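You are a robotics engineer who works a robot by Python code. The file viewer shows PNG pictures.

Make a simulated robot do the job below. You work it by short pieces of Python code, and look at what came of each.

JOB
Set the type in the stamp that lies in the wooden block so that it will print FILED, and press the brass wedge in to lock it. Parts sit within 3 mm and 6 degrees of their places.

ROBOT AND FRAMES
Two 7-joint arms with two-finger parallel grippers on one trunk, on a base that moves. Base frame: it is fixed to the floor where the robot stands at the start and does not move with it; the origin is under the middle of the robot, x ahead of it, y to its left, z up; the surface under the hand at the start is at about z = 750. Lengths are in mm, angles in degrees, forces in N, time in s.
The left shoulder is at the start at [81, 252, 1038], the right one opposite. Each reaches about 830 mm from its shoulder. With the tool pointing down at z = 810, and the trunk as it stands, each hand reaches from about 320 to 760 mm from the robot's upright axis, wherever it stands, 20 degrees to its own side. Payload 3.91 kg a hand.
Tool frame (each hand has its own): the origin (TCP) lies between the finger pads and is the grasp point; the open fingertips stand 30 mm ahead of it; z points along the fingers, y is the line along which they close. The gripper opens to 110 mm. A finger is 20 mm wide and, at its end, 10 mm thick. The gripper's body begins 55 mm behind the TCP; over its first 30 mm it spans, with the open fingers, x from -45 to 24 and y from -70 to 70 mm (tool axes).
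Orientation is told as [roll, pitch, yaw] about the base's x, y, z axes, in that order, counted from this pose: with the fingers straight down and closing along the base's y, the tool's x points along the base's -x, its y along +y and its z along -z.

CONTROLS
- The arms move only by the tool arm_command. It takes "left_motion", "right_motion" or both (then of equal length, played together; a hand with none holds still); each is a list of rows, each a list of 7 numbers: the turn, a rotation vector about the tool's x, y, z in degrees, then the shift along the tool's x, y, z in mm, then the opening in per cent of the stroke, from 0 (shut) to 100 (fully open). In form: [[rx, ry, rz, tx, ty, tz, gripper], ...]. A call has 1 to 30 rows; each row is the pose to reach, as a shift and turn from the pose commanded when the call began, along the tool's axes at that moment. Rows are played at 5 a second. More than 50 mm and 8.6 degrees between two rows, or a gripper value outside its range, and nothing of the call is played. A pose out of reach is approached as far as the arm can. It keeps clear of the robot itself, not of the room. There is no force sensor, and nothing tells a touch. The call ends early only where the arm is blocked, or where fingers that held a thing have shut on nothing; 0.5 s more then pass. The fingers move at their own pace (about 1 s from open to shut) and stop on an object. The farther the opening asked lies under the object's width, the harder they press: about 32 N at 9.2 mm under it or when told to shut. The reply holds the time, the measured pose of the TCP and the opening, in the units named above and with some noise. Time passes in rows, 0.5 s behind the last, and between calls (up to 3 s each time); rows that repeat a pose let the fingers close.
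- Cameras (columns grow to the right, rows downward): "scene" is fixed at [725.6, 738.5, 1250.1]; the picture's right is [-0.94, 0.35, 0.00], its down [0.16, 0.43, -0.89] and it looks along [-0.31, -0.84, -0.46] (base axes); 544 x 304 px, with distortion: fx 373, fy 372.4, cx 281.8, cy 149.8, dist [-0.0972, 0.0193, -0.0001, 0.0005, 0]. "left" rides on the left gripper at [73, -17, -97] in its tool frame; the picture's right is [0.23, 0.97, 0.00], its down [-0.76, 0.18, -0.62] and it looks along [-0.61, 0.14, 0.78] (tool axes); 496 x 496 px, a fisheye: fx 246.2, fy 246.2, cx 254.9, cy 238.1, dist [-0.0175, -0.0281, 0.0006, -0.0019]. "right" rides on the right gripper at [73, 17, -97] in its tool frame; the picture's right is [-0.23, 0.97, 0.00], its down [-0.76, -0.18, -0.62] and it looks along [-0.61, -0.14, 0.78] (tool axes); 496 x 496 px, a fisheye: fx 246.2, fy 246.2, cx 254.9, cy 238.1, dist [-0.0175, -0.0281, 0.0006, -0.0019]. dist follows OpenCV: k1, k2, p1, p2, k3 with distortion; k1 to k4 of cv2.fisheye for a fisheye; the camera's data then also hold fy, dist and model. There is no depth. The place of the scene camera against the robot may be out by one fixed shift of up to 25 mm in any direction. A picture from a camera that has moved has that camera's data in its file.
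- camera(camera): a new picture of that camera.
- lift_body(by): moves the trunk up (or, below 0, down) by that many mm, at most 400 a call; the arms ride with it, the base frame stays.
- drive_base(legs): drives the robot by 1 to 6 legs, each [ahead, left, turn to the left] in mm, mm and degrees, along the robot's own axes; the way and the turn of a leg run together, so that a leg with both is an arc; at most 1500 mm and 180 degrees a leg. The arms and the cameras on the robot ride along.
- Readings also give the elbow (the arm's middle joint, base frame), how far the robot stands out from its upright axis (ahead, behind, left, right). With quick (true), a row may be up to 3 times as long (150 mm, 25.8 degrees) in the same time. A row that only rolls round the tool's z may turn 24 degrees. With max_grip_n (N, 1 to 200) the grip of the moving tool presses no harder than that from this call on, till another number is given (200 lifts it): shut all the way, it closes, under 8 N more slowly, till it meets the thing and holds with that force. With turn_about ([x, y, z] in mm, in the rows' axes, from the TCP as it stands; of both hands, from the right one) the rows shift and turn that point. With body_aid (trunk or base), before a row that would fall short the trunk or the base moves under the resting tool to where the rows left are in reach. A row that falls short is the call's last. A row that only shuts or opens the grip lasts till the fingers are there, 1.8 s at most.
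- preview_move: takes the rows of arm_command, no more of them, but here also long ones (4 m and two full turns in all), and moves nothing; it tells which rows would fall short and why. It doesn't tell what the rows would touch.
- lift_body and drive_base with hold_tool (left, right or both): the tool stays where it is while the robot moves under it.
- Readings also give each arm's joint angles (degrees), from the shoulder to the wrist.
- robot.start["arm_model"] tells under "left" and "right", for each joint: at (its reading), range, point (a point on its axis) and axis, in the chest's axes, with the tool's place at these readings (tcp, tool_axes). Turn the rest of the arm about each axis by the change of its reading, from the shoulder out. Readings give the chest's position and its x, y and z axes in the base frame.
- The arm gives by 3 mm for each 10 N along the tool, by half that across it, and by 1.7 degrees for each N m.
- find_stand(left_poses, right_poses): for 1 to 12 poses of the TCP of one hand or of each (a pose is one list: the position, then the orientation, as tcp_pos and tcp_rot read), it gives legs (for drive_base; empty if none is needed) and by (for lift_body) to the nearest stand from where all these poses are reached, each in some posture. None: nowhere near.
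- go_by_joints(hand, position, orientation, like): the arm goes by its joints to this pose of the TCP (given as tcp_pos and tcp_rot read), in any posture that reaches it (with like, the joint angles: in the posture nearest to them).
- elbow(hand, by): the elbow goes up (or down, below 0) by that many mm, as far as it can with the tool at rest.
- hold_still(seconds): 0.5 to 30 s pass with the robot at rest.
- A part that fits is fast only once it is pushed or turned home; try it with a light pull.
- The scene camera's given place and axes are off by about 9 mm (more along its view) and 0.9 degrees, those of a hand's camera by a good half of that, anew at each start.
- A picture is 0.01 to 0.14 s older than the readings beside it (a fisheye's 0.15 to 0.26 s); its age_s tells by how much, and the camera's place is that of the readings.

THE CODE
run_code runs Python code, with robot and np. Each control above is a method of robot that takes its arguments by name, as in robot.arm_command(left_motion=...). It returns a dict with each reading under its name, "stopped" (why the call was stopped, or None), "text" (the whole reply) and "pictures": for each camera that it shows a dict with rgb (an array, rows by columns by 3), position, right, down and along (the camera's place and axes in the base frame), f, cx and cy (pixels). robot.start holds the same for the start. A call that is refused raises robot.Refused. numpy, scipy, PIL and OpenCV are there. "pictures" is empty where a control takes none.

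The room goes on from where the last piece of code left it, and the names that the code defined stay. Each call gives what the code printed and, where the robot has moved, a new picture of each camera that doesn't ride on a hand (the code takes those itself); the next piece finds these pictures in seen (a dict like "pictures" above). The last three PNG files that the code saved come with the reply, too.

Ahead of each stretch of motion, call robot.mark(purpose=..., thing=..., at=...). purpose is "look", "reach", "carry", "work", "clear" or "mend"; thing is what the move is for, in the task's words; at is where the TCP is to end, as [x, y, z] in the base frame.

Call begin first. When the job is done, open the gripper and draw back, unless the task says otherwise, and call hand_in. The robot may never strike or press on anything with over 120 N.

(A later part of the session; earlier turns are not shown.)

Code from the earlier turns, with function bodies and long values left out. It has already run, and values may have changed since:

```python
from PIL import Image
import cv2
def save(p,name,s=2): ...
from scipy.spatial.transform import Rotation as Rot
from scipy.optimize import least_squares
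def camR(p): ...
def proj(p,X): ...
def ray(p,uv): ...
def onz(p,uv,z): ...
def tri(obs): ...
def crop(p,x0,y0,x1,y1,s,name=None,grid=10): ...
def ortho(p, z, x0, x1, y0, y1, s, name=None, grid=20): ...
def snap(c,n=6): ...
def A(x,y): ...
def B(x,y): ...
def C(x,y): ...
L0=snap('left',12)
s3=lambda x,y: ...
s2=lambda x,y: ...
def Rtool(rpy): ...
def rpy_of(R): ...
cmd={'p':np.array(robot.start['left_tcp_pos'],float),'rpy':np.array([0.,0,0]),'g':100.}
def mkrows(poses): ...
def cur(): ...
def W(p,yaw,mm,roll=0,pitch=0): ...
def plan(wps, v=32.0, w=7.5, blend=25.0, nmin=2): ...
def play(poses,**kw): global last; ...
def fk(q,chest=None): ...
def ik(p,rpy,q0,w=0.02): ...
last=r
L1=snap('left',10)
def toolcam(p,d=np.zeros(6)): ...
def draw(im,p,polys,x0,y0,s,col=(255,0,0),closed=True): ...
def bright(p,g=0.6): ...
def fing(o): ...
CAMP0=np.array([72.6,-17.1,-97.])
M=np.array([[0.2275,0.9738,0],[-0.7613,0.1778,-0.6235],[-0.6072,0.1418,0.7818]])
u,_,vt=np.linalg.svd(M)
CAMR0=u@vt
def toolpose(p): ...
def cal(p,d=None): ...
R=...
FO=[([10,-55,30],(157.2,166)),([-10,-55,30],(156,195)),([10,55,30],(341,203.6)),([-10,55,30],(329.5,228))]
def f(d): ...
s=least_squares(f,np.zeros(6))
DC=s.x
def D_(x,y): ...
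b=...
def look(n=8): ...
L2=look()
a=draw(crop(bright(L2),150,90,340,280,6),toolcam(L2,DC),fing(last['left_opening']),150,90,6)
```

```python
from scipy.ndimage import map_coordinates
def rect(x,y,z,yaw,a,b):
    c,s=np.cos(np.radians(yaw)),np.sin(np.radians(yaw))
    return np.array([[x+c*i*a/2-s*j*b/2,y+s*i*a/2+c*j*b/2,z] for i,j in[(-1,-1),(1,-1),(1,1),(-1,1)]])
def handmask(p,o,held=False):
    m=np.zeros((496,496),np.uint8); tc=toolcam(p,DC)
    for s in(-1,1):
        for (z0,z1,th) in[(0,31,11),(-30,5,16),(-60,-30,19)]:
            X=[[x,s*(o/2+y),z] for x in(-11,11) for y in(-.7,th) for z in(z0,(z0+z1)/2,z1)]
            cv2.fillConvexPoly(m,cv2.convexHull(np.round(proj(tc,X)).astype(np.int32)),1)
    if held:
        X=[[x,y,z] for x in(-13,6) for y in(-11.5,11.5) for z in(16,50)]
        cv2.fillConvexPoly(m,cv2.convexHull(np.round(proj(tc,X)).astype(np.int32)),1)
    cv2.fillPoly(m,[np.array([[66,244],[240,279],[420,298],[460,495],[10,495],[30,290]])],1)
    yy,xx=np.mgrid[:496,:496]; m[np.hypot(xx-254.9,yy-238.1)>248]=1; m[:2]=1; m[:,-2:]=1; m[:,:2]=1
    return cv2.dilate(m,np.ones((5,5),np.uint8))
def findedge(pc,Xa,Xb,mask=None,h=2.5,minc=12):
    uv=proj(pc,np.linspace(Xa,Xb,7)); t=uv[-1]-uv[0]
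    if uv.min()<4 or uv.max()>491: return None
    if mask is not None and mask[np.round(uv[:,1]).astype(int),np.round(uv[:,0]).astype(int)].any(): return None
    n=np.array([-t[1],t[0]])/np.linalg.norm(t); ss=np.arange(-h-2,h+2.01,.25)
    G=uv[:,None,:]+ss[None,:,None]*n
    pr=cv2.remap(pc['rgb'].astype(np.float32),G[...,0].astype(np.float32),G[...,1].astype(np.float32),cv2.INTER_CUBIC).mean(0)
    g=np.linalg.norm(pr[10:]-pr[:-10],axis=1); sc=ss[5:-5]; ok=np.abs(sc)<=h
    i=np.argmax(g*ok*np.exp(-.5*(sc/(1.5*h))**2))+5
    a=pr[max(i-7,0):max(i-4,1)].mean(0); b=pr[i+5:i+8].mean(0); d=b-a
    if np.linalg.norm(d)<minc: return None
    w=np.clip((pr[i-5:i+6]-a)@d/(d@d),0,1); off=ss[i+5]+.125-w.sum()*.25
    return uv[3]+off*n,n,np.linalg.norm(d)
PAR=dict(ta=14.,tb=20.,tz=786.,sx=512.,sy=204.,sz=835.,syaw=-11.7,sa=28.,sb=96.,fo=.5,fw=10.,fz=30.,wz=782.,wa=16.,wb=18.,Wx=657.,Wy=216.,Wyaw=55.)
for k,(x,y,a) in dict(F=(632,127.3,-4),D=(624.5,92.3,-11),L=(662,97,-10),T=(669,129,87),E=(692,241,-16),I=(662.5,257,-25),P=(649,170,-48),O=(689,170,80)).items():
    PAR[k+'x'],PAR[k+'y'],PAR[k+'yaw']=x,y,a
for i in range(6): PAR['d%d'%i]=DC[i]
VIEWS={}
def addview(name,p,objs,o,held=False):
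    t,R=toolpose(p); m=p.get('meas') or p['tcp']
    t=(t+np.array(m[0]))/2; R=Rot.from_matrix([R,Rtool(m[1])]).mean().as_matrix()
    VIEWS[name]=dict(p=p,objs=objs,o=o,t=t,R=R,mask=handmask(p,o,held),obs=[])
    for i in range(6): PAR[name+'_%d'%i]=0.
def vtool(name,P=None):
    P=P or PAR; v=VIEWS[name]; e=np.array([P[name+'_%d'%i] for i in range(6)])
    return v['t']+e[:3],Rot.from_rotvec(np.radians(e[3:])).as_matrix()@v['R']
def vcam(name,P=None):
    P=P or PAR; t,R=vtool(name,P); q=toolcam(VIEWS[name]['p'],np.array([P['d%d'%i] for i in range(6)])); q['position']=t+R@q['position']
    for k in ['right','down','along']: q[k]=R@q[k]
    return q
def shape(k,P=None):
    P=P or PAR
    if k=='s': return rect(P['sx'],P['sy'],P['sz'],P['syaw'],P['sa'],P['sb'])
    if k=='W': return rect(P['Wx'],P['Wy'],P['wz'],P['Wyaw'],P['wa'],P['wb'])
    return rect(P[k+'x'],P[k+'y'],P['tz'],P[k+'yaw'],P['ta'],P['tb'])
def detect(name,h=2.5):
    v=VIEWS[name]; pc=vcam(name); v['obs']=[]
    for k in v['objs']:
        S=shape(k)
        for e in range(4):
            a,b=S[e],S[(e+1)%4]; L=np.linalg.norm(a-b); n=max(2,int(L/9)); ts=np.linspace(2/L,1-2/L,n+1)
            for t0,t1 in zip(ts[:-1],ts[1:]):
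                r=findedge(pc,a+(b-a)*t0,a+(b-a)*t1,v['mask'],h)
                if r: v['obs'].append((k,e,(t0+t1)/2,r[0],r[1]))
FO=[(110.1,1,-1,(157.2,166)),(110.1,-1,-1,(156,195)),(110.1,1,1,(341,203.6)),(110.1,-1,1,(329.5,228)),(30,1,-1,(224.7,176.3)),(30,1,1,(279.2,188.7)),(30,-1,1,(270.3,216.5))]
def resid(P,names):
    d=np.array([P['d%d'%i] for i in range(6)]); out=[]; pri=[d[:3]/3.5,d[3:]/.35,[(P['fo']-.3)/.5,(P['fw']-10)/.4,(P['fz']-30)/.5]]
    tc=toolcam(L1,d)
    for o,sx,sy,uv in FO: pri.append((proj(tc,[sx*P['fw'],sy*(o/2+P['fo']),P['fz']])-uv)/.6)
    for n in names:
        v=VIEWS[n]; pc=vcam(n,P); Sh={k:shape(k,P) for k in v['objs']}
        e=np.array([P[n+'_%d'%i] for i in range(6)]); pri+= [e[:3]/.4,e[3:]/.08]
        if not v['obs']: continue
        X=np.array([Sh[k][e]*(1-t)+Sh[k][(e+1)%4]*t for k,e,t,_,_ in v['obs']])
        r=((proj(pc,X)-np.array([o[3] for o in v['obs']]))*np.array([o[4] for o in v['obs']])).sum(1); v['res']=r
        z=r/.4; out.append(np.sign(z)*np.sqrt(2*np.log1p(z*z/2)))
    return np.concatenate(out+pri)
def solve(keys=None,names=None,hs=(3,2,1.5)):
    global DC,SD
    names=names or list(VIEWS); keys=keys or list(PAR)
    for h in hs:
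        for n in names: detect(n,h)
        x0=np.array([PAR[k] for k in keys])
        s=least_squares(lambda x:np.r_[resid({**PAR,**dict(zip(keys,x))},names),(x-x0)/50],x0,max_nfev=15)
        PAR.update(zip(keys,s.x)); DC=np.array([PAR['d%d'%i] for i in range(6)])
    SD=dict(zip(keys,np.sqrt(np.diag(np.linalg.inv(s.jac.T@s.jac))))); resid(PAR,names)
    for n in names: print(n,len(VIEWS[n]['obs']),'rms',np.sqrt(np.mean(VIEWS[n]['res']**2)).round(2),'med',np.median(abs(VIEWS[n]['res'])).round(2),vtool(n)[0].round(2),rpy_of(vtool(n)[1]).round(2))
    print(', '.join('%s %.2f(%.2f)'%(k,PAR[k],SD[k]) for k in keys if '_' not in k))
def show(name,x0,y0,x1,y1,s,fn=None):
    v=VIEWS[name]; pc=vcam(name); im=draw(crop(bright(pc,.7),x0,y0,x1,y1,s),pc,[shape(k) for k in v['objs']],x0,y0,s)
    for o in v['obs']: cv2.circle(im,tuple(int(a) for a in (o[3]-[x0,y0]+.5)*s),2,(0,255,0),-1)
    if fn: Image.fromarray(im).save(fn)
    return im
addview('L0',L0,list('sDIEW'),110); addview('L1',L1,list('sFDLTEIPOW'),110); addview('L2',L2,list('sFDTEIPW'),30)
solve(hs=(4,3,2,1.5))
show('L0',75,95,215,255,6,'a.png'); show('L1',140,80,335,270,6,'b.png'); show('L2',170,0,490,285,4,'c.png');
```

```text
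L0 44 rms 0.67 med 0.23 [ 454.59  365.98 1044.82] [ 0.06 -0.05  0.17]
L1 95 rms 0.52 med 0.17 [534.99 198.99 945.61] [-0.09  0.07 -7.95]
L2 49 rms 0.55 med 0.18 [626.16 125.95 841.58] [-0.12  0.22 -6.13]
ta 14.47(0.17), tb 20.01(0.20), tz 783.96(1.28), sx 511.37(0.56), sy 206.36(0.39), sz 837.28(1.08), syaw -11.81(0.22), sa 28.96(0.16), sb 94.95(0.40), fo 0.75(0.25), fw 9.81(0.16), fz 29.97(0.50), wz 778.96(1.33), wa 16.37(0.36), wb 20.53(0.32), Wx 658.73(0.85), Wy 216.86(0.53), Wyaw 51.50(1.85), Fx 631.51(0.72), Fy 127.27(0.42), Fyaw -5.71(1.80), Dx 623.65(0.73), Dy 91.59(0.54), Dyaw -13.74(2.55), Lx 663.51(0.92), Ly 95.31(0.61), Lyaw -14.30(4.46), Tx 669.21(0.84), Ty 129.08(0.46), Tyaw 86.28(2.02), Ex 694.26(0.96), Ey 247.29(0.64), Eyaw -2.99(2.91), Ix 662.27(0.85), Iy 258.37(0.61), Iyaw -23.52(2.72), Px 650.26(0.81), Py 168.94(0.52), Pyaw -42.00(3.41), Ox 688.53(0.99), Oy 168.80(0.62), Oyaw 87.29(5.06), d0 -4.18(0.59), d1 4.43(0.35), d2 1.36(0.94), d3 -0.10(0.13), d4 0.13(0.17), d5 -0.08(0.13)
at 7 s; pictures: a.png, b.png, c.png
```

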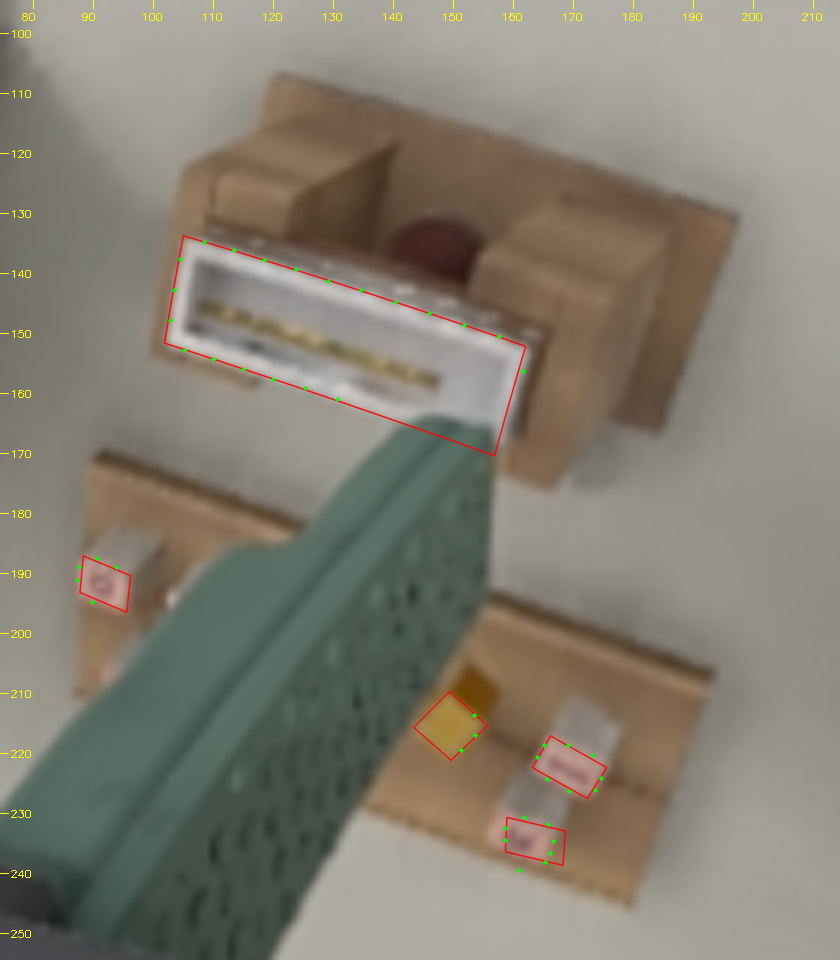

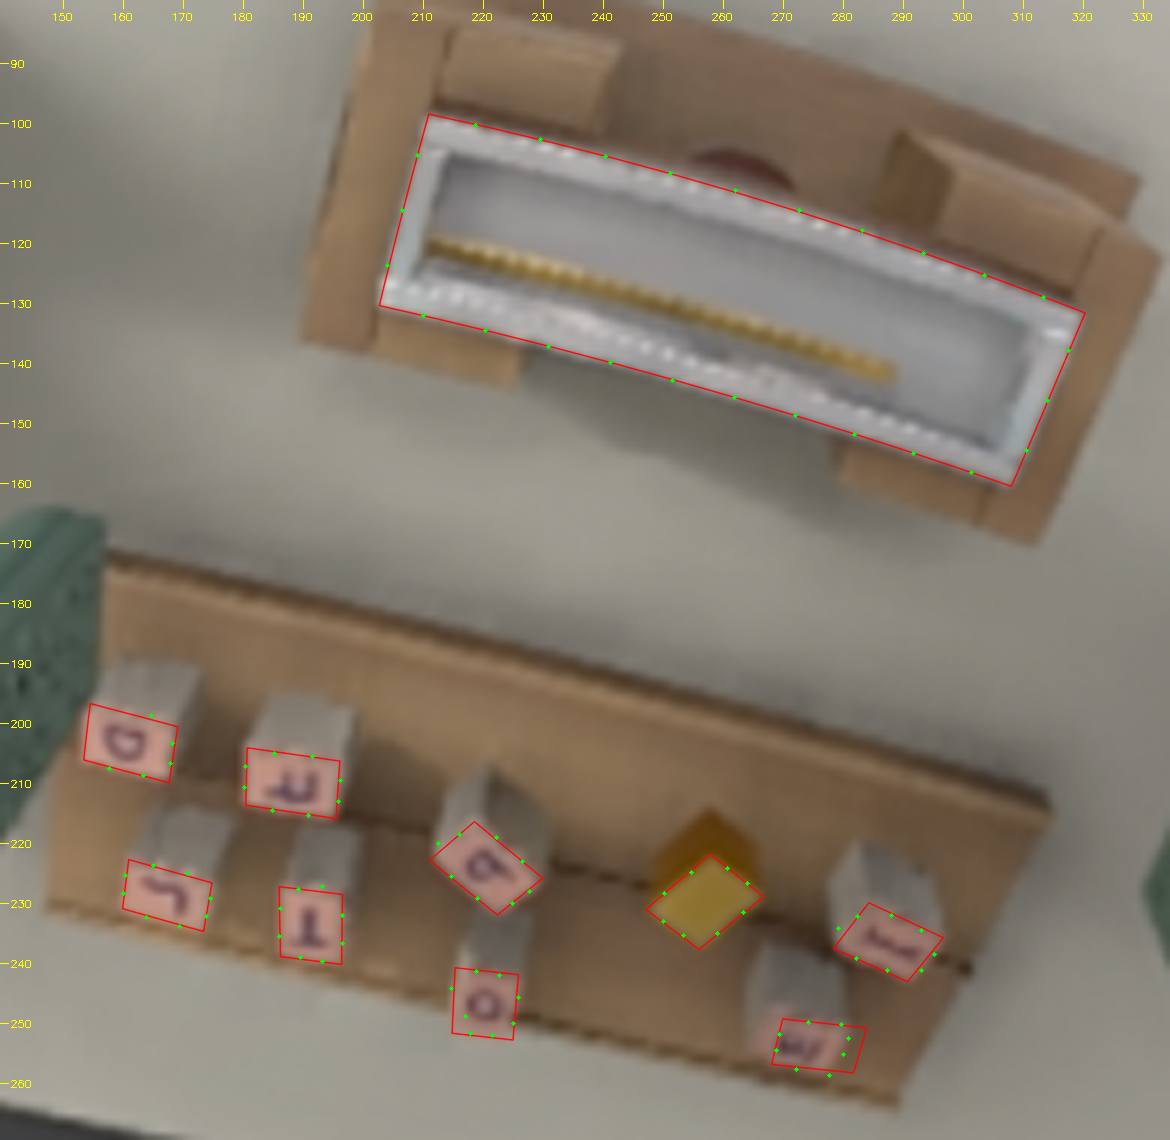

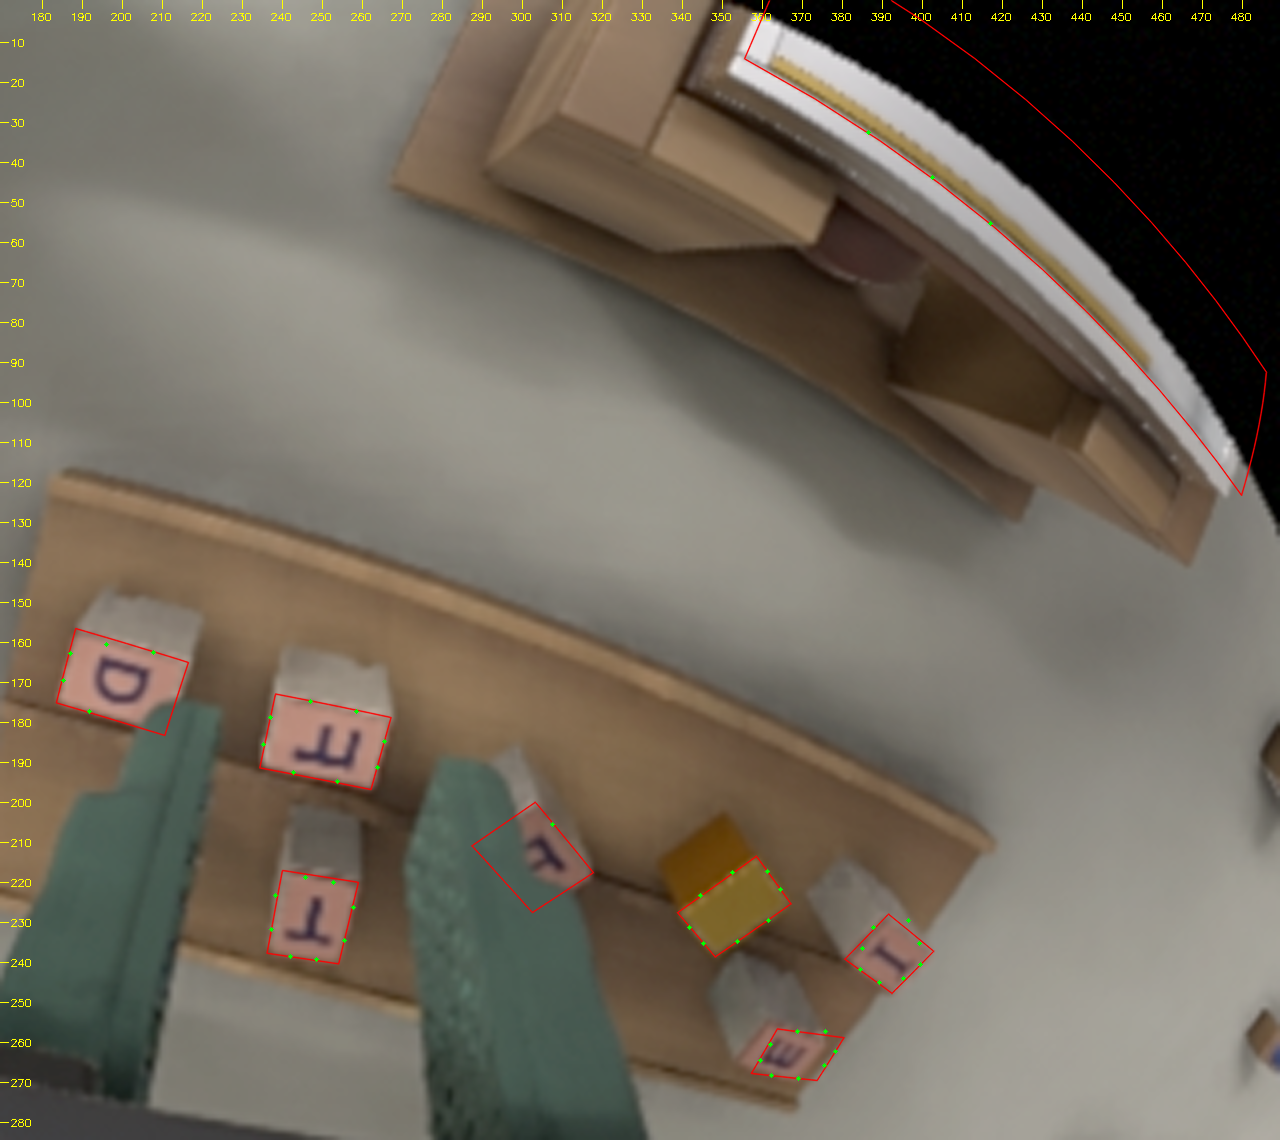

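```python
def chan(p,k):
    key='ch'+(k if k in 'sW' else 't')
    if key not in p:
        I=p['rgb'].astype(np.float32)
        p[key]=I[...,2] if k=='s' else (I[...,1]-I[...,2]+.5*(I[...,1]-I[...,0]) if k=='W' else np.maximum(I[...,0]-2*I[...,1]+I[...,2],-8))
    return p[key]
def findedge(pc,img,Xa,Xb,Xin,mask=None,h=2.5,minc=8):
    uv=proj(pc,np.linspace(Xa,Xb,9)); t=uv[-1]-uv[0]
    if uv.min()<4 or uv.max()>491: return None
    if mask is not None and mask[np.round(uv[:,1]).astype(int),np.round(uv[:,0]).astype(int)].any(): return None
    n=np.array([-t[1],t[0]])/np.linalg.norm(t); Xm=(Xa+Xb)/2
    if n@(proj(pc,Xm+(Xin-Xm)*.05)-uv[4])<0: n=-n
    ss=np.arange(-h-3,h+3.01,.25); G=uv[:,None,:]+ss[None,:,None]*n
    pr=cv2.remap(img,G[...,0].astype(np.float32),G[...,1].astype(np.float32),cv2.INTER_CUBIC).mean(0)
    g=pr[8:]-pr[:-8]; sc=ss[4:-4]; ok=np.abs(sc)<=h
    i=np.argmax(g*ok*np.exp(-.5*(sc/(1.5*h))**2))+4
    a=pr[i-8:i-5].mean(); b=pr[i+6:i+9].mean()
    if b-a<minc: return None
    w=np.clip((pr[i-6:i+7]-a)/(b-a),0,1); off=ss[i+6]+.125-w.sum()*.25
    return uv[4]+off*n,n,b-a
def detect(name,h=2.5):
    v=VIEWS[name]; pc=vcam(name); v['obs']=[]
    for k in v['objs']:
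        S=shape(k)
        for e in range(4):
            if (k,e) in v.get('skip',[]): continue
            a,b=S[e],S[(e+1)%4]; L=np.linalg.norm(a-b); n=max(2,int(L/(8 if k=='s' else 6))); ts=np.linspace(2/L,1-2/L,n+1)
            for t0,t1 in zip(ts[:-1],ts[1:]):
                r=findedge(pc,chan(v['p'],k[0]),a+(b-a)*t0,a+(b-a)*t1,S.mean(0),v['mask'],h)
                if r: v['obs'].append((k,e,(t0+t1)/2,r[0],r[1]))
def handmask(p,o,held=False):
    m=np.zeros((496,496),np.uint8); tc=toolcam(p,DC)
    for s in(-1,1):
        for (z0,z1,th) in[(0,31,11),(-30,5,16),(-60,-30,19)]:
            X=[[x,s*(o/2+y),z] for x in(-11,11) for y in(0,th) for z in(z0,(z0+z1)/2,z1)]
            cv2.fillConvexPoly(m,cv2.convexHull(np.round(proj(tc,X)).astype(np.int32)),1)
    if held:
        X=[[x,y,z] for x in(-13,6) for y in(-11.5,11.5) for z in(16,50)]
        cv2.fillConvexPoly(m,cv2.convexHull(np.round(proj(tc,X)).astype(np.int32)),1)
    cv2.fillPoly(m,[np.array([[66,244],[240,279],[420,298],[460,495],[10,495],[30,290]])],1)
    yy,xx=np.mgrid[:496,:496]; m[np.hypot(xx-254.9,yy-238.1)>254]=1
    return cv2.dilate(m,np.ones((5,5),np.uint8))
PAR.update(Ex=693,Ey=241,Eyaw=-16)
addview('L2',L2,list('sFDTEIW'),30)
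solve(hs=(5,4,2.5,2))
show('L0',75,95,215,255,6,'a.png'); show('L1',140,80,335,270,6,'b.png'); show('L2',170,0,490,285,4,'c.png');
```

```text
L0 54 rms 0.15 med 0.07 [ 454.44  366.17 1044.86] [ 0.06 -0.09  0.12]
L1 115 rms 0.15 med 0.07 [535.47 198.88 945.35] [-0.04  0.09 -7.97]
L2 68 rms 0.2 med 0.09 [625.83 125.87 841.8 ] [-0.16  0.24 -6.05]
ta 14.14(0.12), tb 20.07(0.17), tz 783.14(1.24), sx 512.42(0.55), sy 206.73(0.38), sz 833.53(1.06), syaw -11.81(0.18), sa 29.43(0.14), sb 96.69(0.36), fo 0.74(0.25), fw 9.79(0.16), fz 29.98(0.50), wz 777.88(1.28), wa 16.48(0.30), wb 20.25(0.31), Wx 658.76(0.82), Wy 217.80(0.50), Wyaw 51.66(1.56), Fx 631.65(0.69), Fy 127.71(0.42), Fyaw -5.70(1.38), Dx 623.81(0.69), Dy 91.53(0.52), Dyaw -12.84(1.62), Lx 663.56(0.84), Ly 95.67(0.58), Lyaw -14.12(3.33), Tx 669.33(0.79), Ty 129.88(0.45), Tyaw 84.88(1.57), Ex 693.69(0.89), Ey 243.59(0.55), Eyaw -15.17(1.87), Ix 662.70(0.81), Iy 259.85(0.55), Iyaw -21.40(1.66), Px 650.65(0.78), Py 170.20(0.49), Pyaw -44.23(2.91), Ox 688.44(0.90), Oy 170.06(0.52), Oyaw 77.75(3.02), d0 -4.70(0.58), d1 3.74(0.32), d2 1.27(0.94), d3 -0.32(0.11), d4 0.32(0.17), d5 -0.23(0.13)
at 7 s; pictures: a.png, b.png, c.png
```

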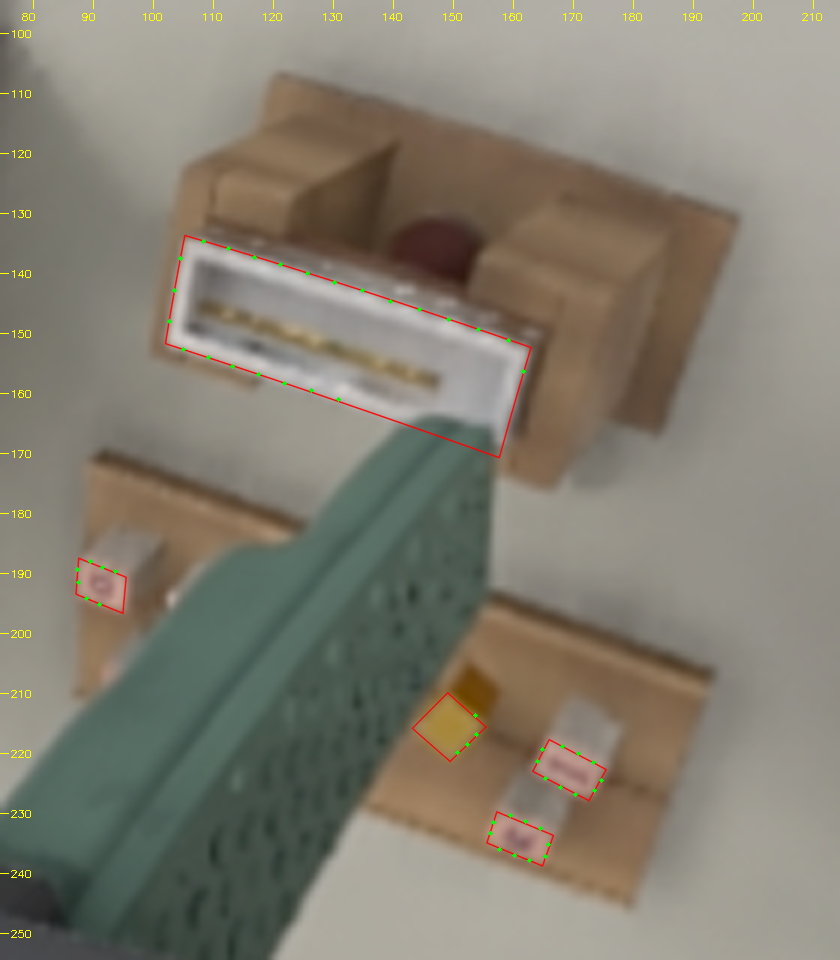

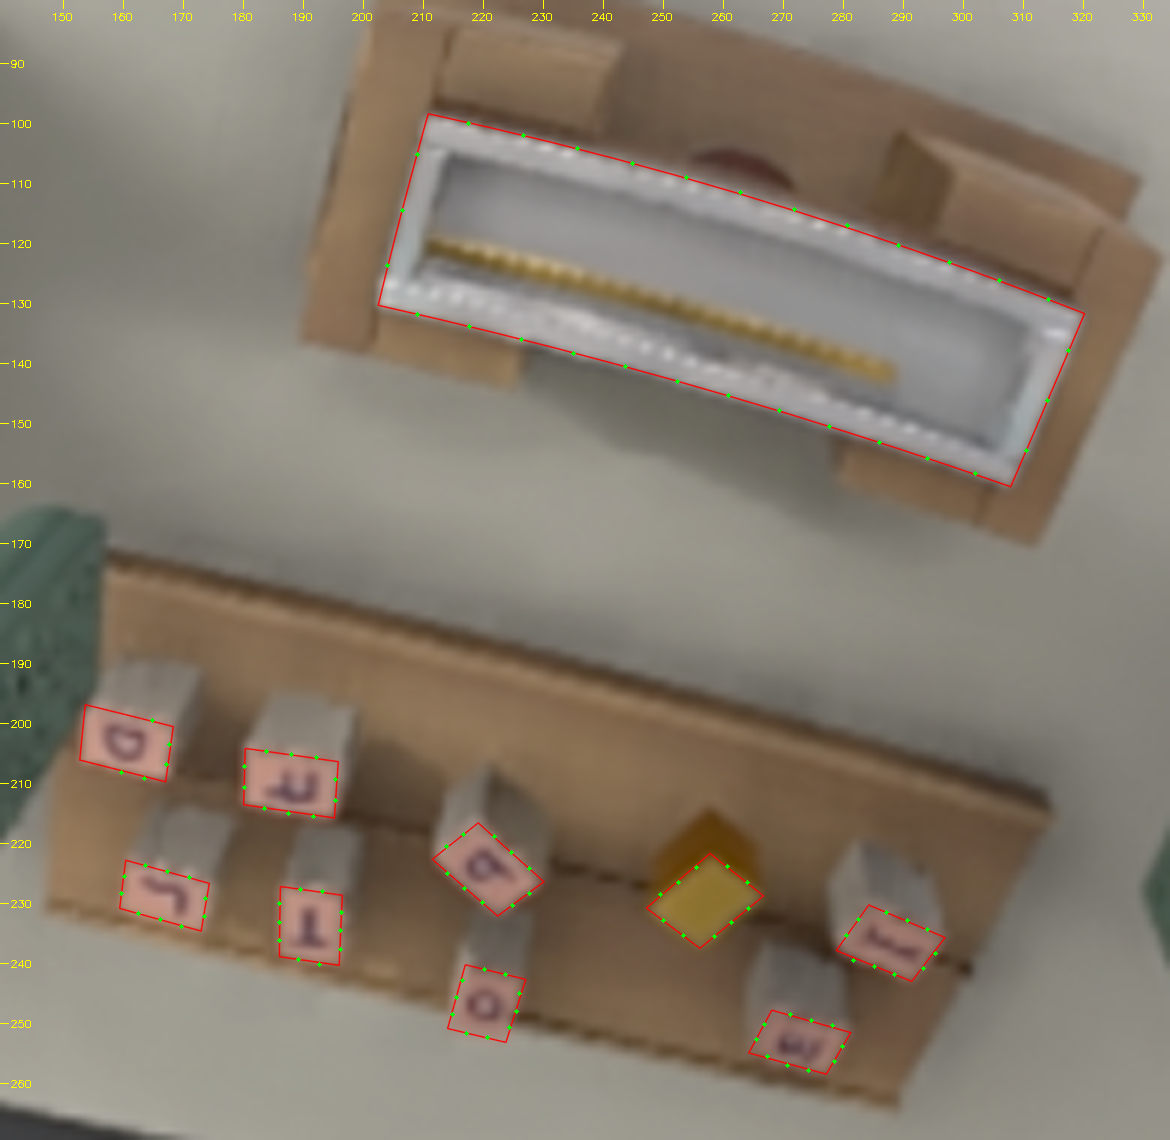

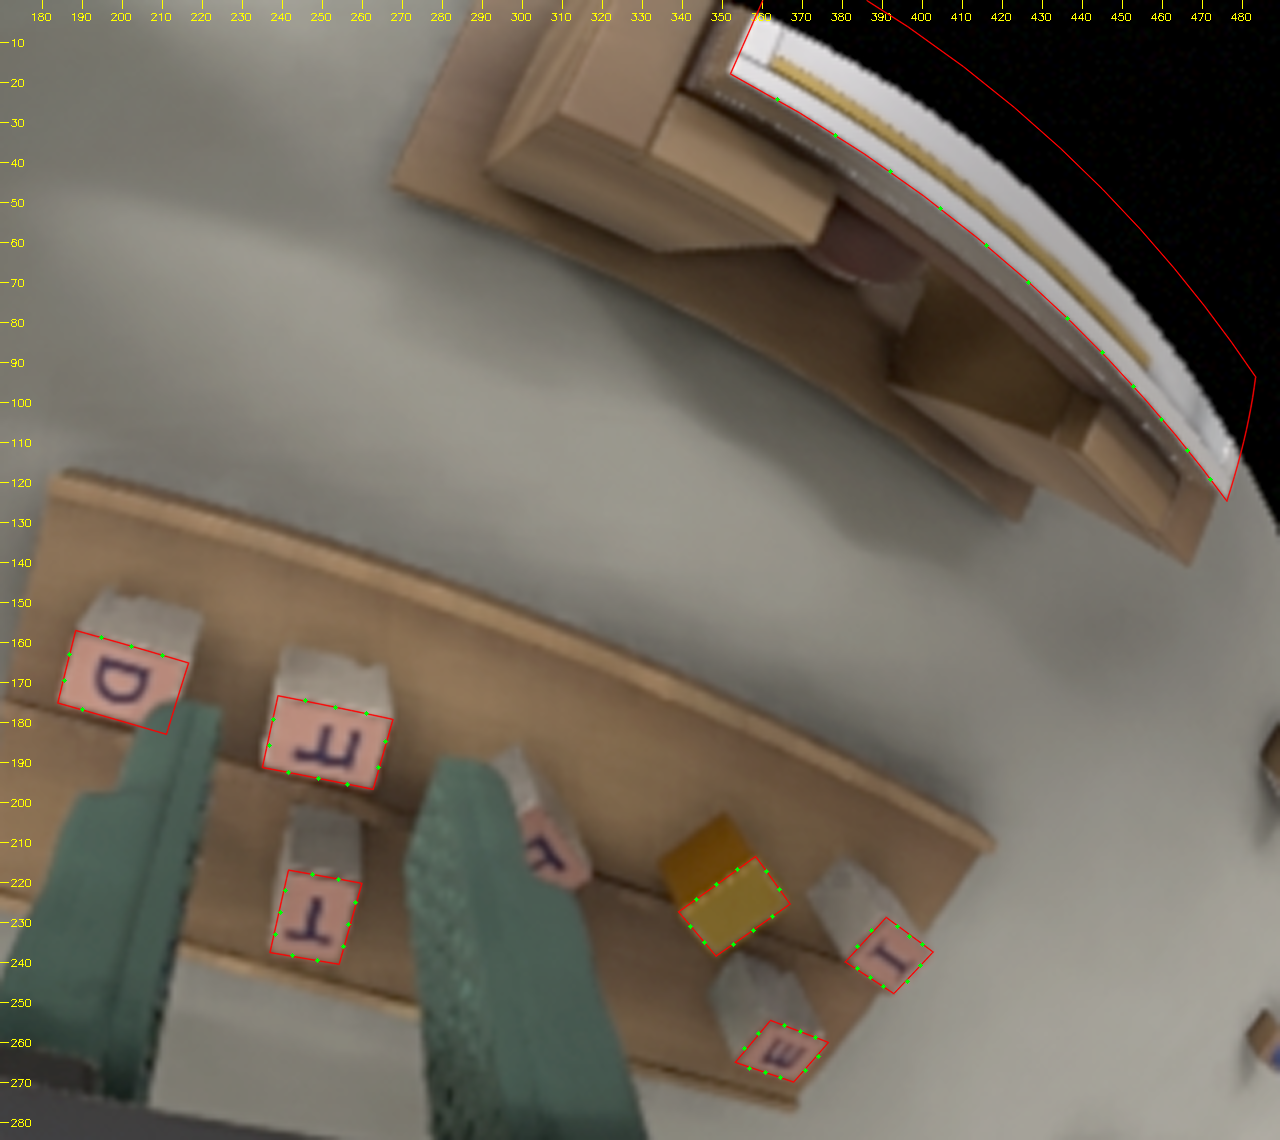

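```python
def SF():
    a=np.radians(PAR['syaw']); return np.array([PAR['sx'],PAR['sy'],PAR['sz']]),np.array([[np.cos(a),-np.sin(a),0],[np.sin(a),np.cos(a),0],[0,0,1]])
def S2B(X): o,R=SF(); return o+np.array(X,float)@R.T
def B2S(X): o,R=SF(); return (np.array(X,float)-o)@R
def planeview(pc,o,u,v,ur,vr,s,grid=5):
    us=ur[0]+(np.arange(int((ur[1]-ur[0])*s))+.5)/s; vs=vr[1]-(np.arange(int((vr[1]-vr[0])*s))+.5)/s
    G=np.array(o)+us[None,:,None]*np.array(u)+vs[:,None,None]*np.array(v); uv=proj(pc,G).astype(np.float32)
    im=cv2.remap(pc['rgb'],uv[...,0],uv[...,1],cv2.INTER_CUBIC)
    for a in range(int(np.ceil(ur[0]/grid))*grid,int(ur[1])+1,grid):
        X=int((a-ur[0])*s); cv2.putText(im,str(a),(X-8,12),0,.35,(0,255,255),1)
        for b in range(int(np.ceil(vr[0]/grid))*grid,int(vr[1])+1,grid):
            Y=int((vr[1]-b)*s); cv2.circle(im,(X,Y),1,(0,255,255),-1); cv2.putText(im,str(b),(0,Y+4),0,.35,(0,255,255),1)
    return im
def stampview(pc,z=0,s=11,ur=(-55,55)):
    o,R=SF(); return planeview(pc,o+[0,0,z],-R[:,1],R[:,0],ur,(-20,20),s)
def sideview(n,k,e,s=12):
    S=shape(k); a,b=S[e],S[(e+1)%4]; u=(b-a)/np.linalg.norm(b-a)
    return planeview(bright(vcam(n),.7),(a+b)/2,u,[0,0,1],(-15,15),(-35,5),s)
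Image.fromarray(np.vstack([stampview(vcam(n)) for n in ['L0','L1','L2']])).save('a.png')
Image.fromarray(np.vstack([np.hstack([sideview('L2','F',3),sideview('L1','F',3),sideview('L2','I',3),sideview('L2','E',3)]),np.hstack([sideview('L2','W',3),sideview('L1','W',3),sideview('L1','W',2),sideview('L0','W',2)])])).save('b.png')
X,e=tri([(vcam('L0'),(148,158.2)),(vcam('L1'),(288.3,141.8)),(vcam('L2'),(456.5,89.5))]); print('rib end',B2S(X),e)
```

```text
rib end [ 4.97425342 26.93274707 -7.01944098] [array([-0.2,  0.2]), array([ 0.4, -0.5]), array([-0.2,  0.3])]
at 7 s; pictures: a.png, b.png
```

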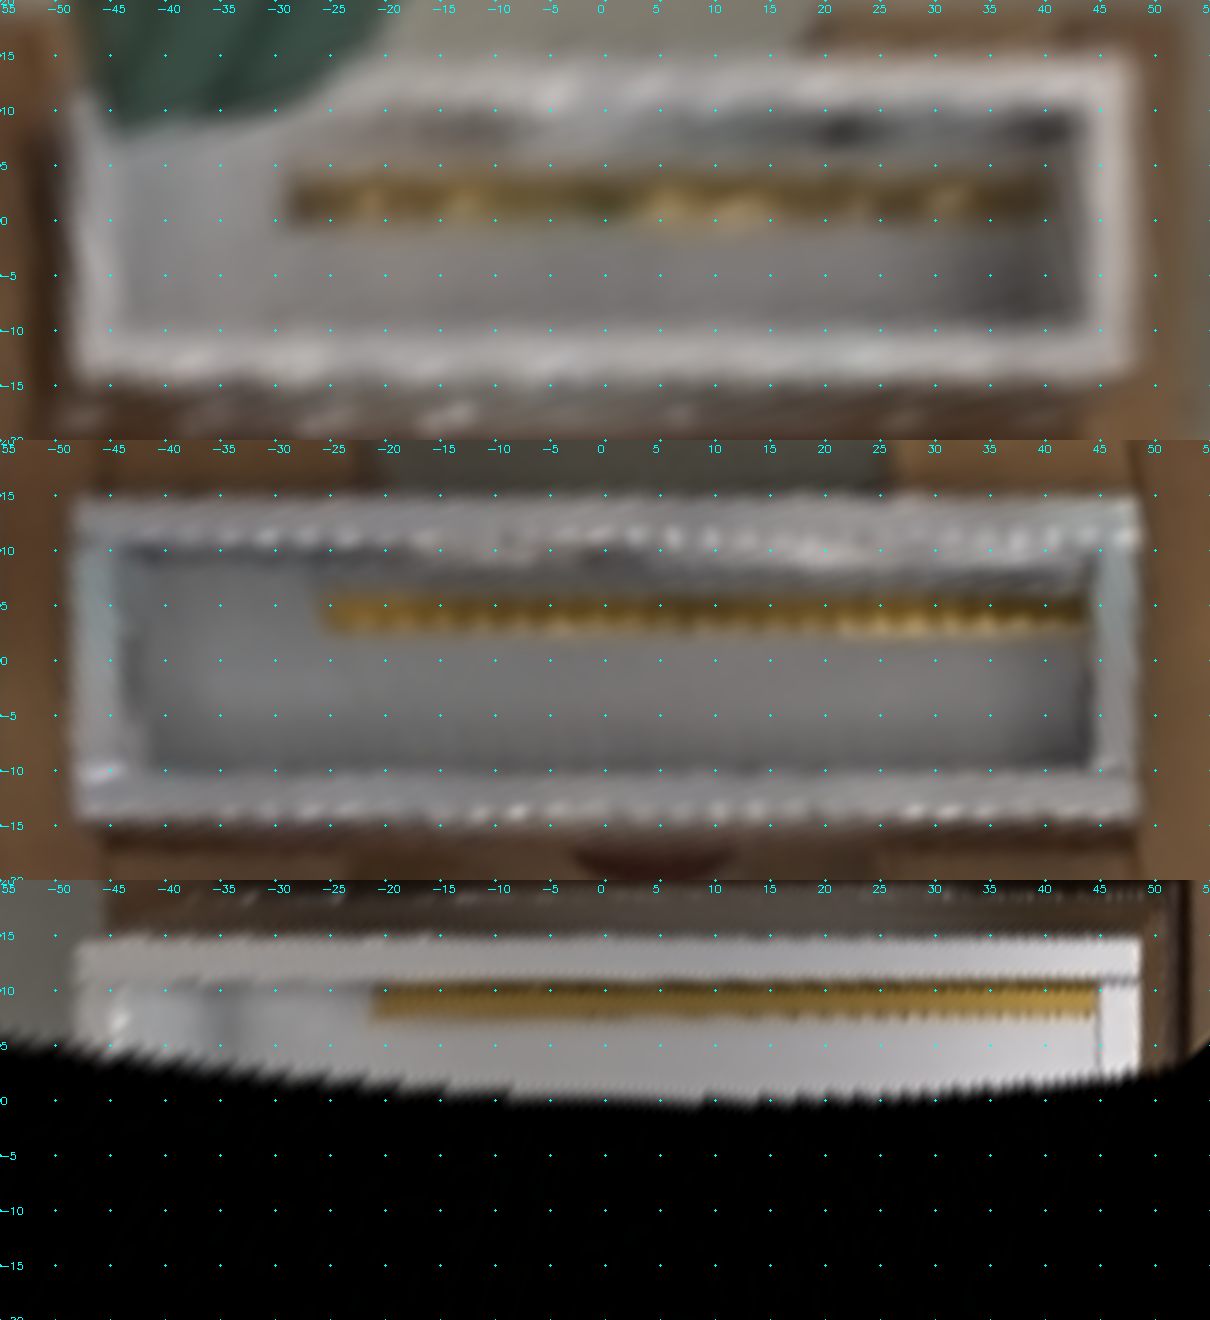

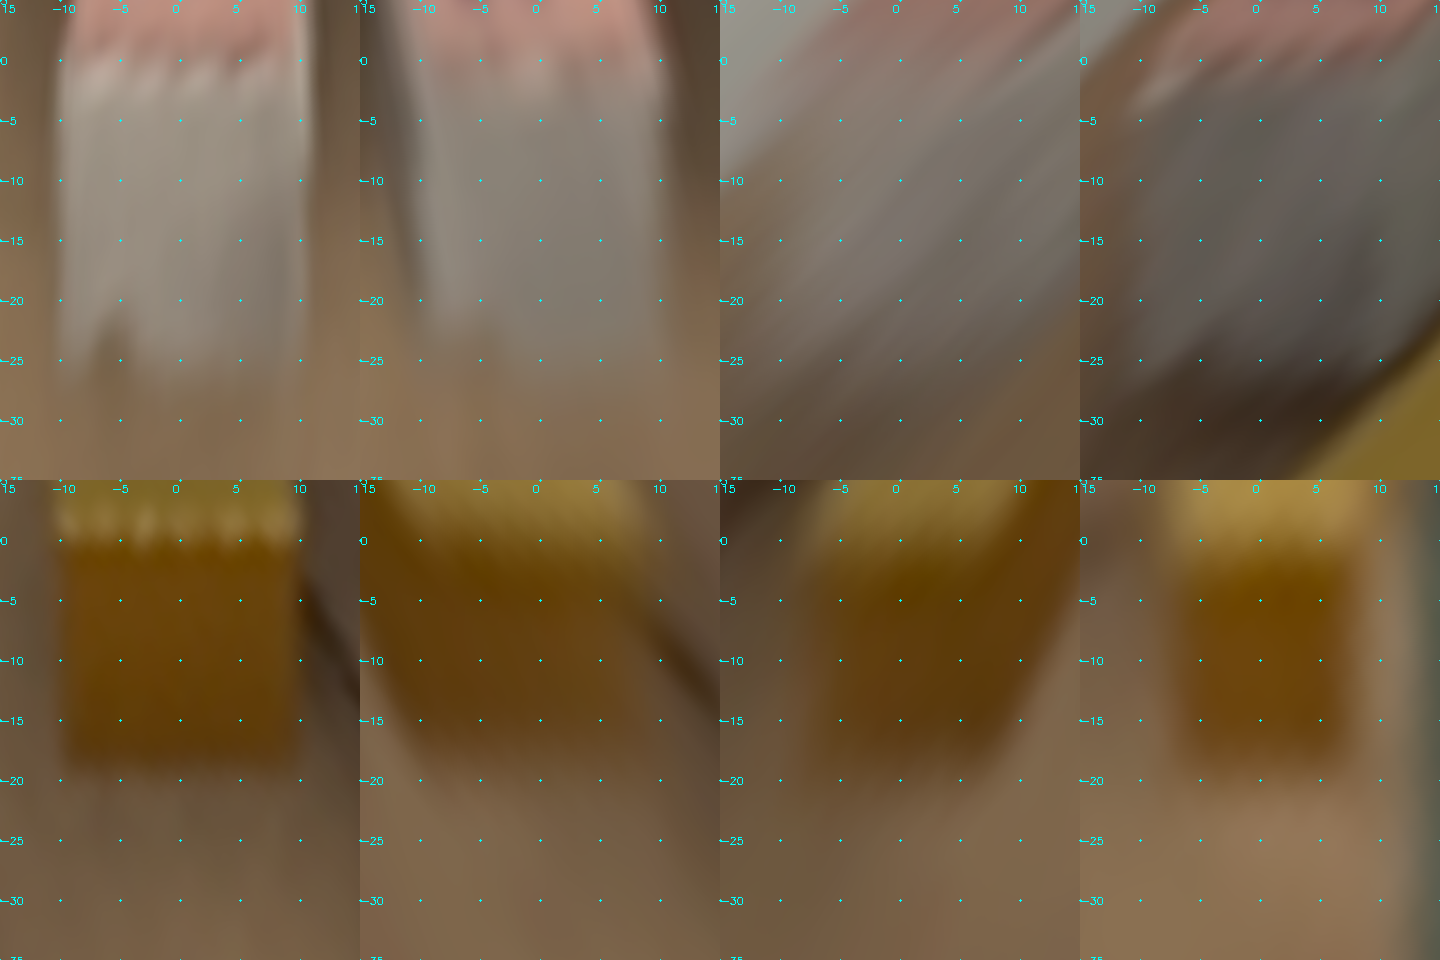

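```python
def grasp_tcp(k,yaw,off=4.,dep=11.5):
    z=PAR['wz'] if k=='W' else PAR['tz']
    return np.array([PAR[k+'x'],PAR[k+'y'],z+30-dep])+off*Rtool([0,0,yaw])[:,0]
err=vtool('L2')[0]-cmd['p']; print(err)
g=grasp_tcp('F',-5.7); print(g)
robot.mark(purpose='reach',thing='type F',at=g.round(1).tolist())
play(plan([W(g-err+[0,0,22],-5.65,26),W(g-err,-5.65,26)],v=14,blend=8))
L3=look(); addview('L3',L3,list('FTEIW'),26)
solve(keys=['L3_%d'%i for i in range(6)],names=['L3'],hs=(4,2)); show('L3',170,130,350,290,6,'a.png');
```

```text
[-0.17000813 -2.13411582 -0.19682906]
[627.67175657 128.1107144  801.63621851]
rows 5 stopped None t 8.5 | cmd [627.8 130.2 801.8   0.    0.   -5.6  23.6] | meas [628.3, 131.8, 801.9] [-0.1, 0.2, -6.0] 27.1 | j [115.5, 20.3, -83.7, 68.7, 81.9, -90.4, 42.0]
tool from cam [626.9 130.6 803.1] [-0.02  0.21 -6.04]
L3 41 rms 0.28 med 0.21 [628.33 130.24 802.09] [-0.17  0.21 -6.02]
at 8 s; pictures: scene, a.png
```

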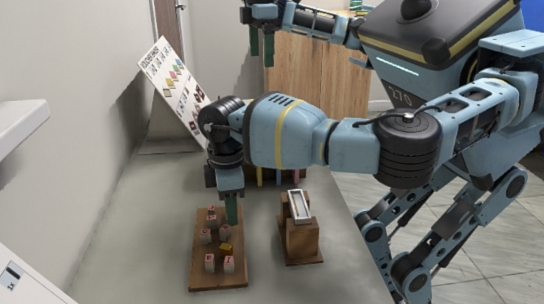

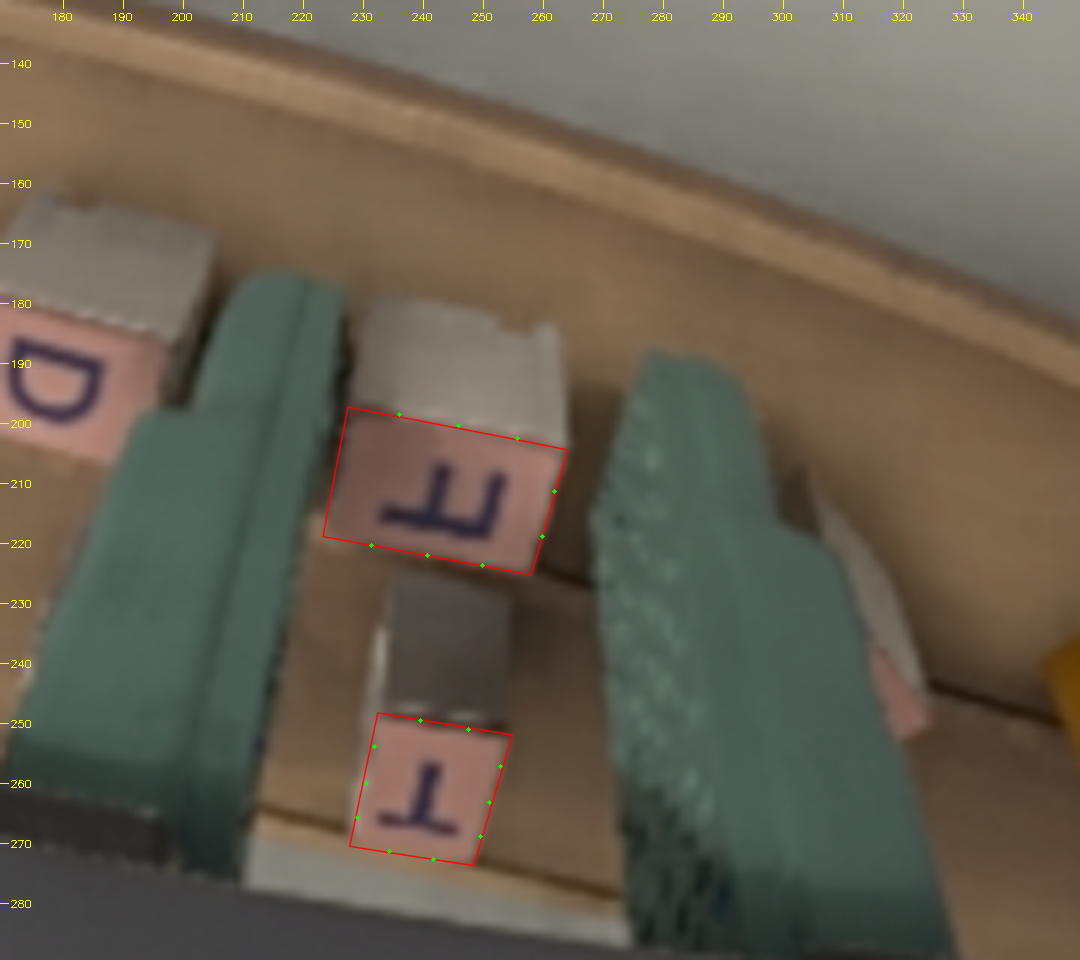

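```python
p0=cmd['p'].copy()
play([W(p0+[-.2,-1.8,0],-5.65,22),W(p0+[-.2,-1.8,0],-5.65,13)])
L4=look(); addview('L4',L4,list('TEIW'),20)
solve(keys=['L4_%d'%i for i in range(6)],names=['L4'],hs=(4,2)); show('L4',170,130,350,290,6,'a.png')
def inhand(p,k='F',x0=(-4,0,19,0),fixz=True,fn=None):
    tc=toolcam(p,DC); x=np.array(x0,float); a_,b_=(PAR['wa'],PAR['wb']) if k=='W' else (PAR['ta'],PAR['tb'])
    for h in(4,2.5,2):
        S=rect(*x,a_,b_); obs=[]
        for e in range(4):
            a,b=S[e],S[(e+1)%4]; L=np.linalg.norm(a-b); ts=np.linspace(2/L,1-2/L,int(L/4)+1)
            for t0,t1 in zip(ts[:-1],ts[1:]):
                r=findedge(tc,chan(p,k),a+(b-a)*t0,a+(b-a)*t1,S.mean(0),None,h)
                if r: obs.append((e,(t0+t1)/2,r[0],r[1]))
        def f(x):
            S=rect(*x,a_,b_); return np.r_[[(proj(tc,S[e]*(1-t)+S[(e+1)%4]*t)-uv)@n for e,t,uv,n in obs],(x[2]-x0[2])*(10 if fixz else .01)]
        s=least_squares(f,x,loss='soft_l1',f_scale=.3); x=s.x
    print('in hand',x.round(2),'rms',s.fun.std().round(2),len(obs))
    return x
HF=inhand(L4,'F',(-4,0,vtool('L4')[0][2]-PAR['tz'],0))
```

```text
rows 2 stopped None t 8.9 | cmd [627.6 128.4 801.8   0.    0.   -5.6  11.8] | meas [626.7, 128.8, 802.5] [-0.1, 0.2, -5.5] 18.9 | j [115.5, 20.2, -83.7, 68.8, 81.8, -90.4, 42.7]
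tool from cam [628.2 128.8 803.3] [-0.18  0.22 -5.39]
L4 33 rms 0.38 med 0.21 [627.65 129.13 802.03] [-0.16  0.23 -5.52]

in hand [-4.02  0.43 18.89  0.83] rms 0.6 16
at 9 s; pictures: scene, a.png
```

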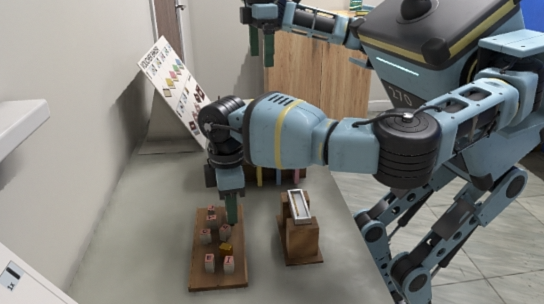

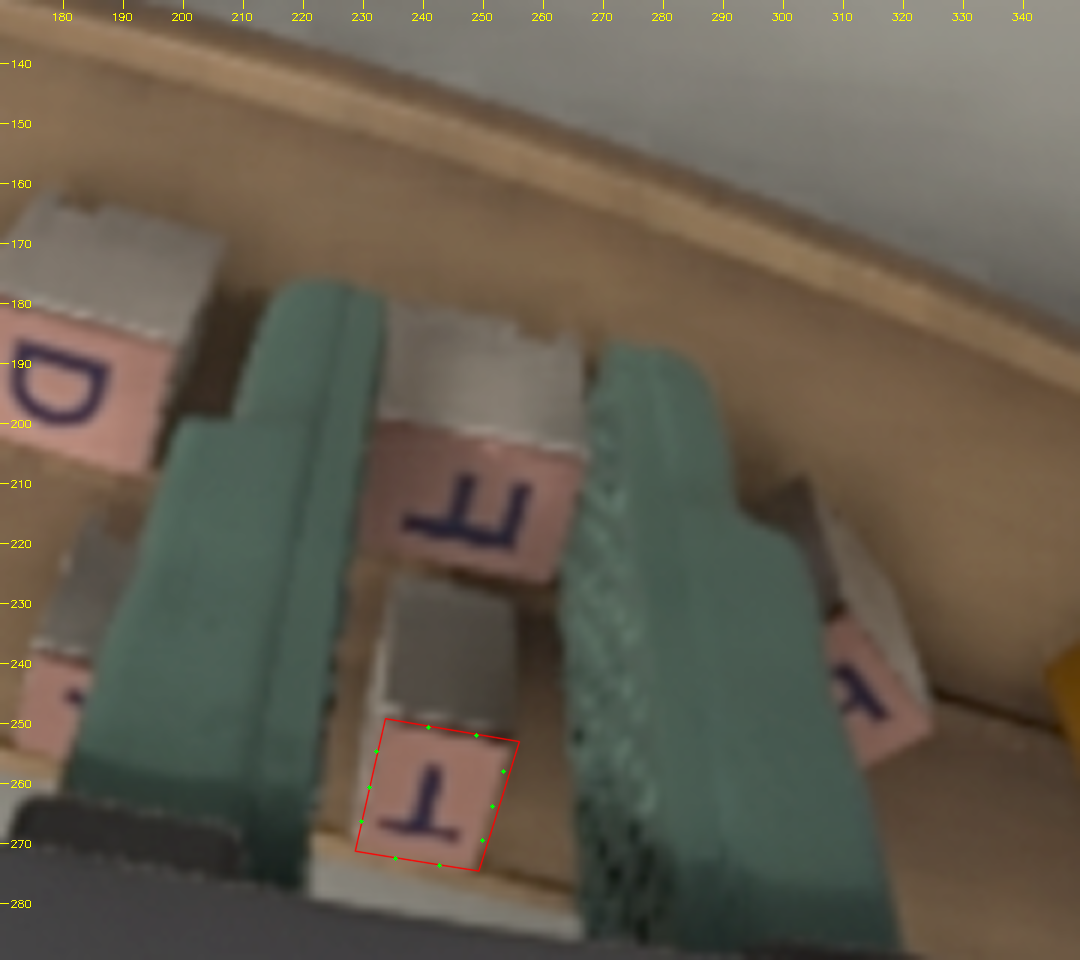

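```python
def plan(wps,v=36.,w=8.2,blend=25.,nmin=2,end=3.6):
    Q=[cur()]+[np.array(q,float) for q in wps]
    dist=lambda a,b:max(np.linalg.norm(a[:3]-b[:3])/v,np.linalg.norm(a[3:6]-b[3:6])/w,1e-6)
    D=[Q[0]]
    for i in range(1,len(Q)-1):
        la=np.linalg.norm(Q[i][:3]-Q[i-1][:3]); lb=np.linalg.norm(Q[i][:3]-Q[i+1][:3])
        a=Q[i]+(Q[i-1]-Q[i])*min(.45,blend/max(la,1e-6)); b=Q[i]+(Q[i+1]-Q[i])*min(.45,blend/max(lb,1e-6))
        for t in np.linspace(0,1,12): D.append((1-t)**2*a+2*t*(1-t)*Q[i]+t*t*b)
    D.append(Q[-1]); D=np.array(D)
    s=np.r_[0,np.cumsum([dist(D[i],D[i+1]) for i in range(len(D)-1)])]
    n=nmin
    while True:
        k=np.arange(n); sp=np.minimum(1,np.minimum((k+1)/2.5,((n-k)/end)**1.6))
        if sp.sum()>=s[-1]: break
        n+=1
    u=np.cumsum(sp)/sp.sum()*s[-1]
    return [np.array([np.interp(x,s,D[:,j]) for j in range(7)]) for x in u]
yw=PAR['syaw']-90
T=S2B([0,-35+4,45+6])
ps=plan([W([626,129,848],-8,13),W([555,158,900],-62,13),W(T+[0,0,14],yw+1,13),W(T,yw,13)])
print(len(ps),robot.preview_move(left_motion=mkrows(ps))['text'])
robot.mark(purpose='carry',thing='type F',at=S2B([0,-33,35.5]).round(1).tolist())
play(ps)
L5=look(); addview('L5',L5,list('sDLT'),20,True); save(bright(L5,.8),'a.png')
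solve(hs=(4,2.5,2)); show('L5',160,20,370,260,5,'b.png')
HF=inhand(L5,'F',HF); print(B2S(vtool('L5')[0]))
```

```text
16 every row is in reach
rows 16 stopped None t 12.4 | cmd [ 506.1  176.4  884.5    0.     0.  -101.8   11.8] | meas [505.7, 176.1, 884.8] [0.0, 0.1, -101.8] 18.9 | j [119.9, 39.5, -78.8, 106.2, 89.5, -99.3, -35.5]
tool from cam [507.  176.7 885.4] [-0.000e+00  9.000e-02 -1.018e+02]
L0 54 rms 0.16 med 0.09 [ 454.55  366.14 1044.83] [ 0.06 -0.08  0.11]
L1 115 rms 0.18 med 0.08 [535.37 198.99 945.29] [-0.02  0.09 -7.98]
L2 68 rms 0.22 med 0.08 [625.58 126.14 841.88] [-0.13  0.24 -6.06]
L3 41 rms 0.24 med 0.12 [627.99 130.49 802.43] [-0.13  0.2  -6.  ]
L4 33 rms 0.3 med 0.11 [627.43 129.44 802.38] [-0.14  0.22 -5.49]
L5 51 rms 0.19 med 0.17 [506.24 176.12 885.7 ] [ 4.0000e-02  7.0000e-02 -1.0176e+02]
ta 14.02(0.09), tb 20.09(0.13), tz 782.77(0.89), sx 512.83(0.28), sy 206.95(0.27), sz 832.79(0.79), syaw -11.95(0.15), sa 29.19(0.11), sb 96.65(0.32), fo 0.52(0.19), fw 9.73(0.15), fz 29.96(0.49), wz 778.09(0.92), wa 16.48(0.20), wb 20.13(0.19), Wx 658.67(0.45), Wy 217.80(0.40), Wyaw 51.47(1.01), Fx 631.64(0.41), Fy 127.97(0.28), Fyaw -5.54(1.00), Dx 623.81(0.45), Dy 92.01(0.34), Dyaw -12.48(1.41), Lx 663.45(0.54), Ly 95.90(0.38), Lyaw -13.30(2.34), Tx 669.45(0.49), Ty 130.07(0.29), Tyaw 84.75(0.87), Ex 693.82(0.49), Ey 243.65(0.45), Eyaw -15.21(1.47), Ix 662.88(0.44), Iy 260.04(0.45), Iyaw -21.57(1.03), Px 650.73(0.49), Py 170.40(0.40), Pyaw -44.79(2.90), Ox 688.47(0.59), Oy 170.15(0.42), Oyaw 77.34(2.98), d0 -5.15(0.41), d1 3.82(0.24), d2 2.10(0.71), d3 -0.35(0.08), d4 0.31(0.12), d5 -0.19(0.12)
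in hand [-3.8   0.96 18.89 -0.33] rms 0.9 16
[ -0.06720264 -31.5323495   52.91125419]
at 12 s; pictures: scene, a.png, b.png
```

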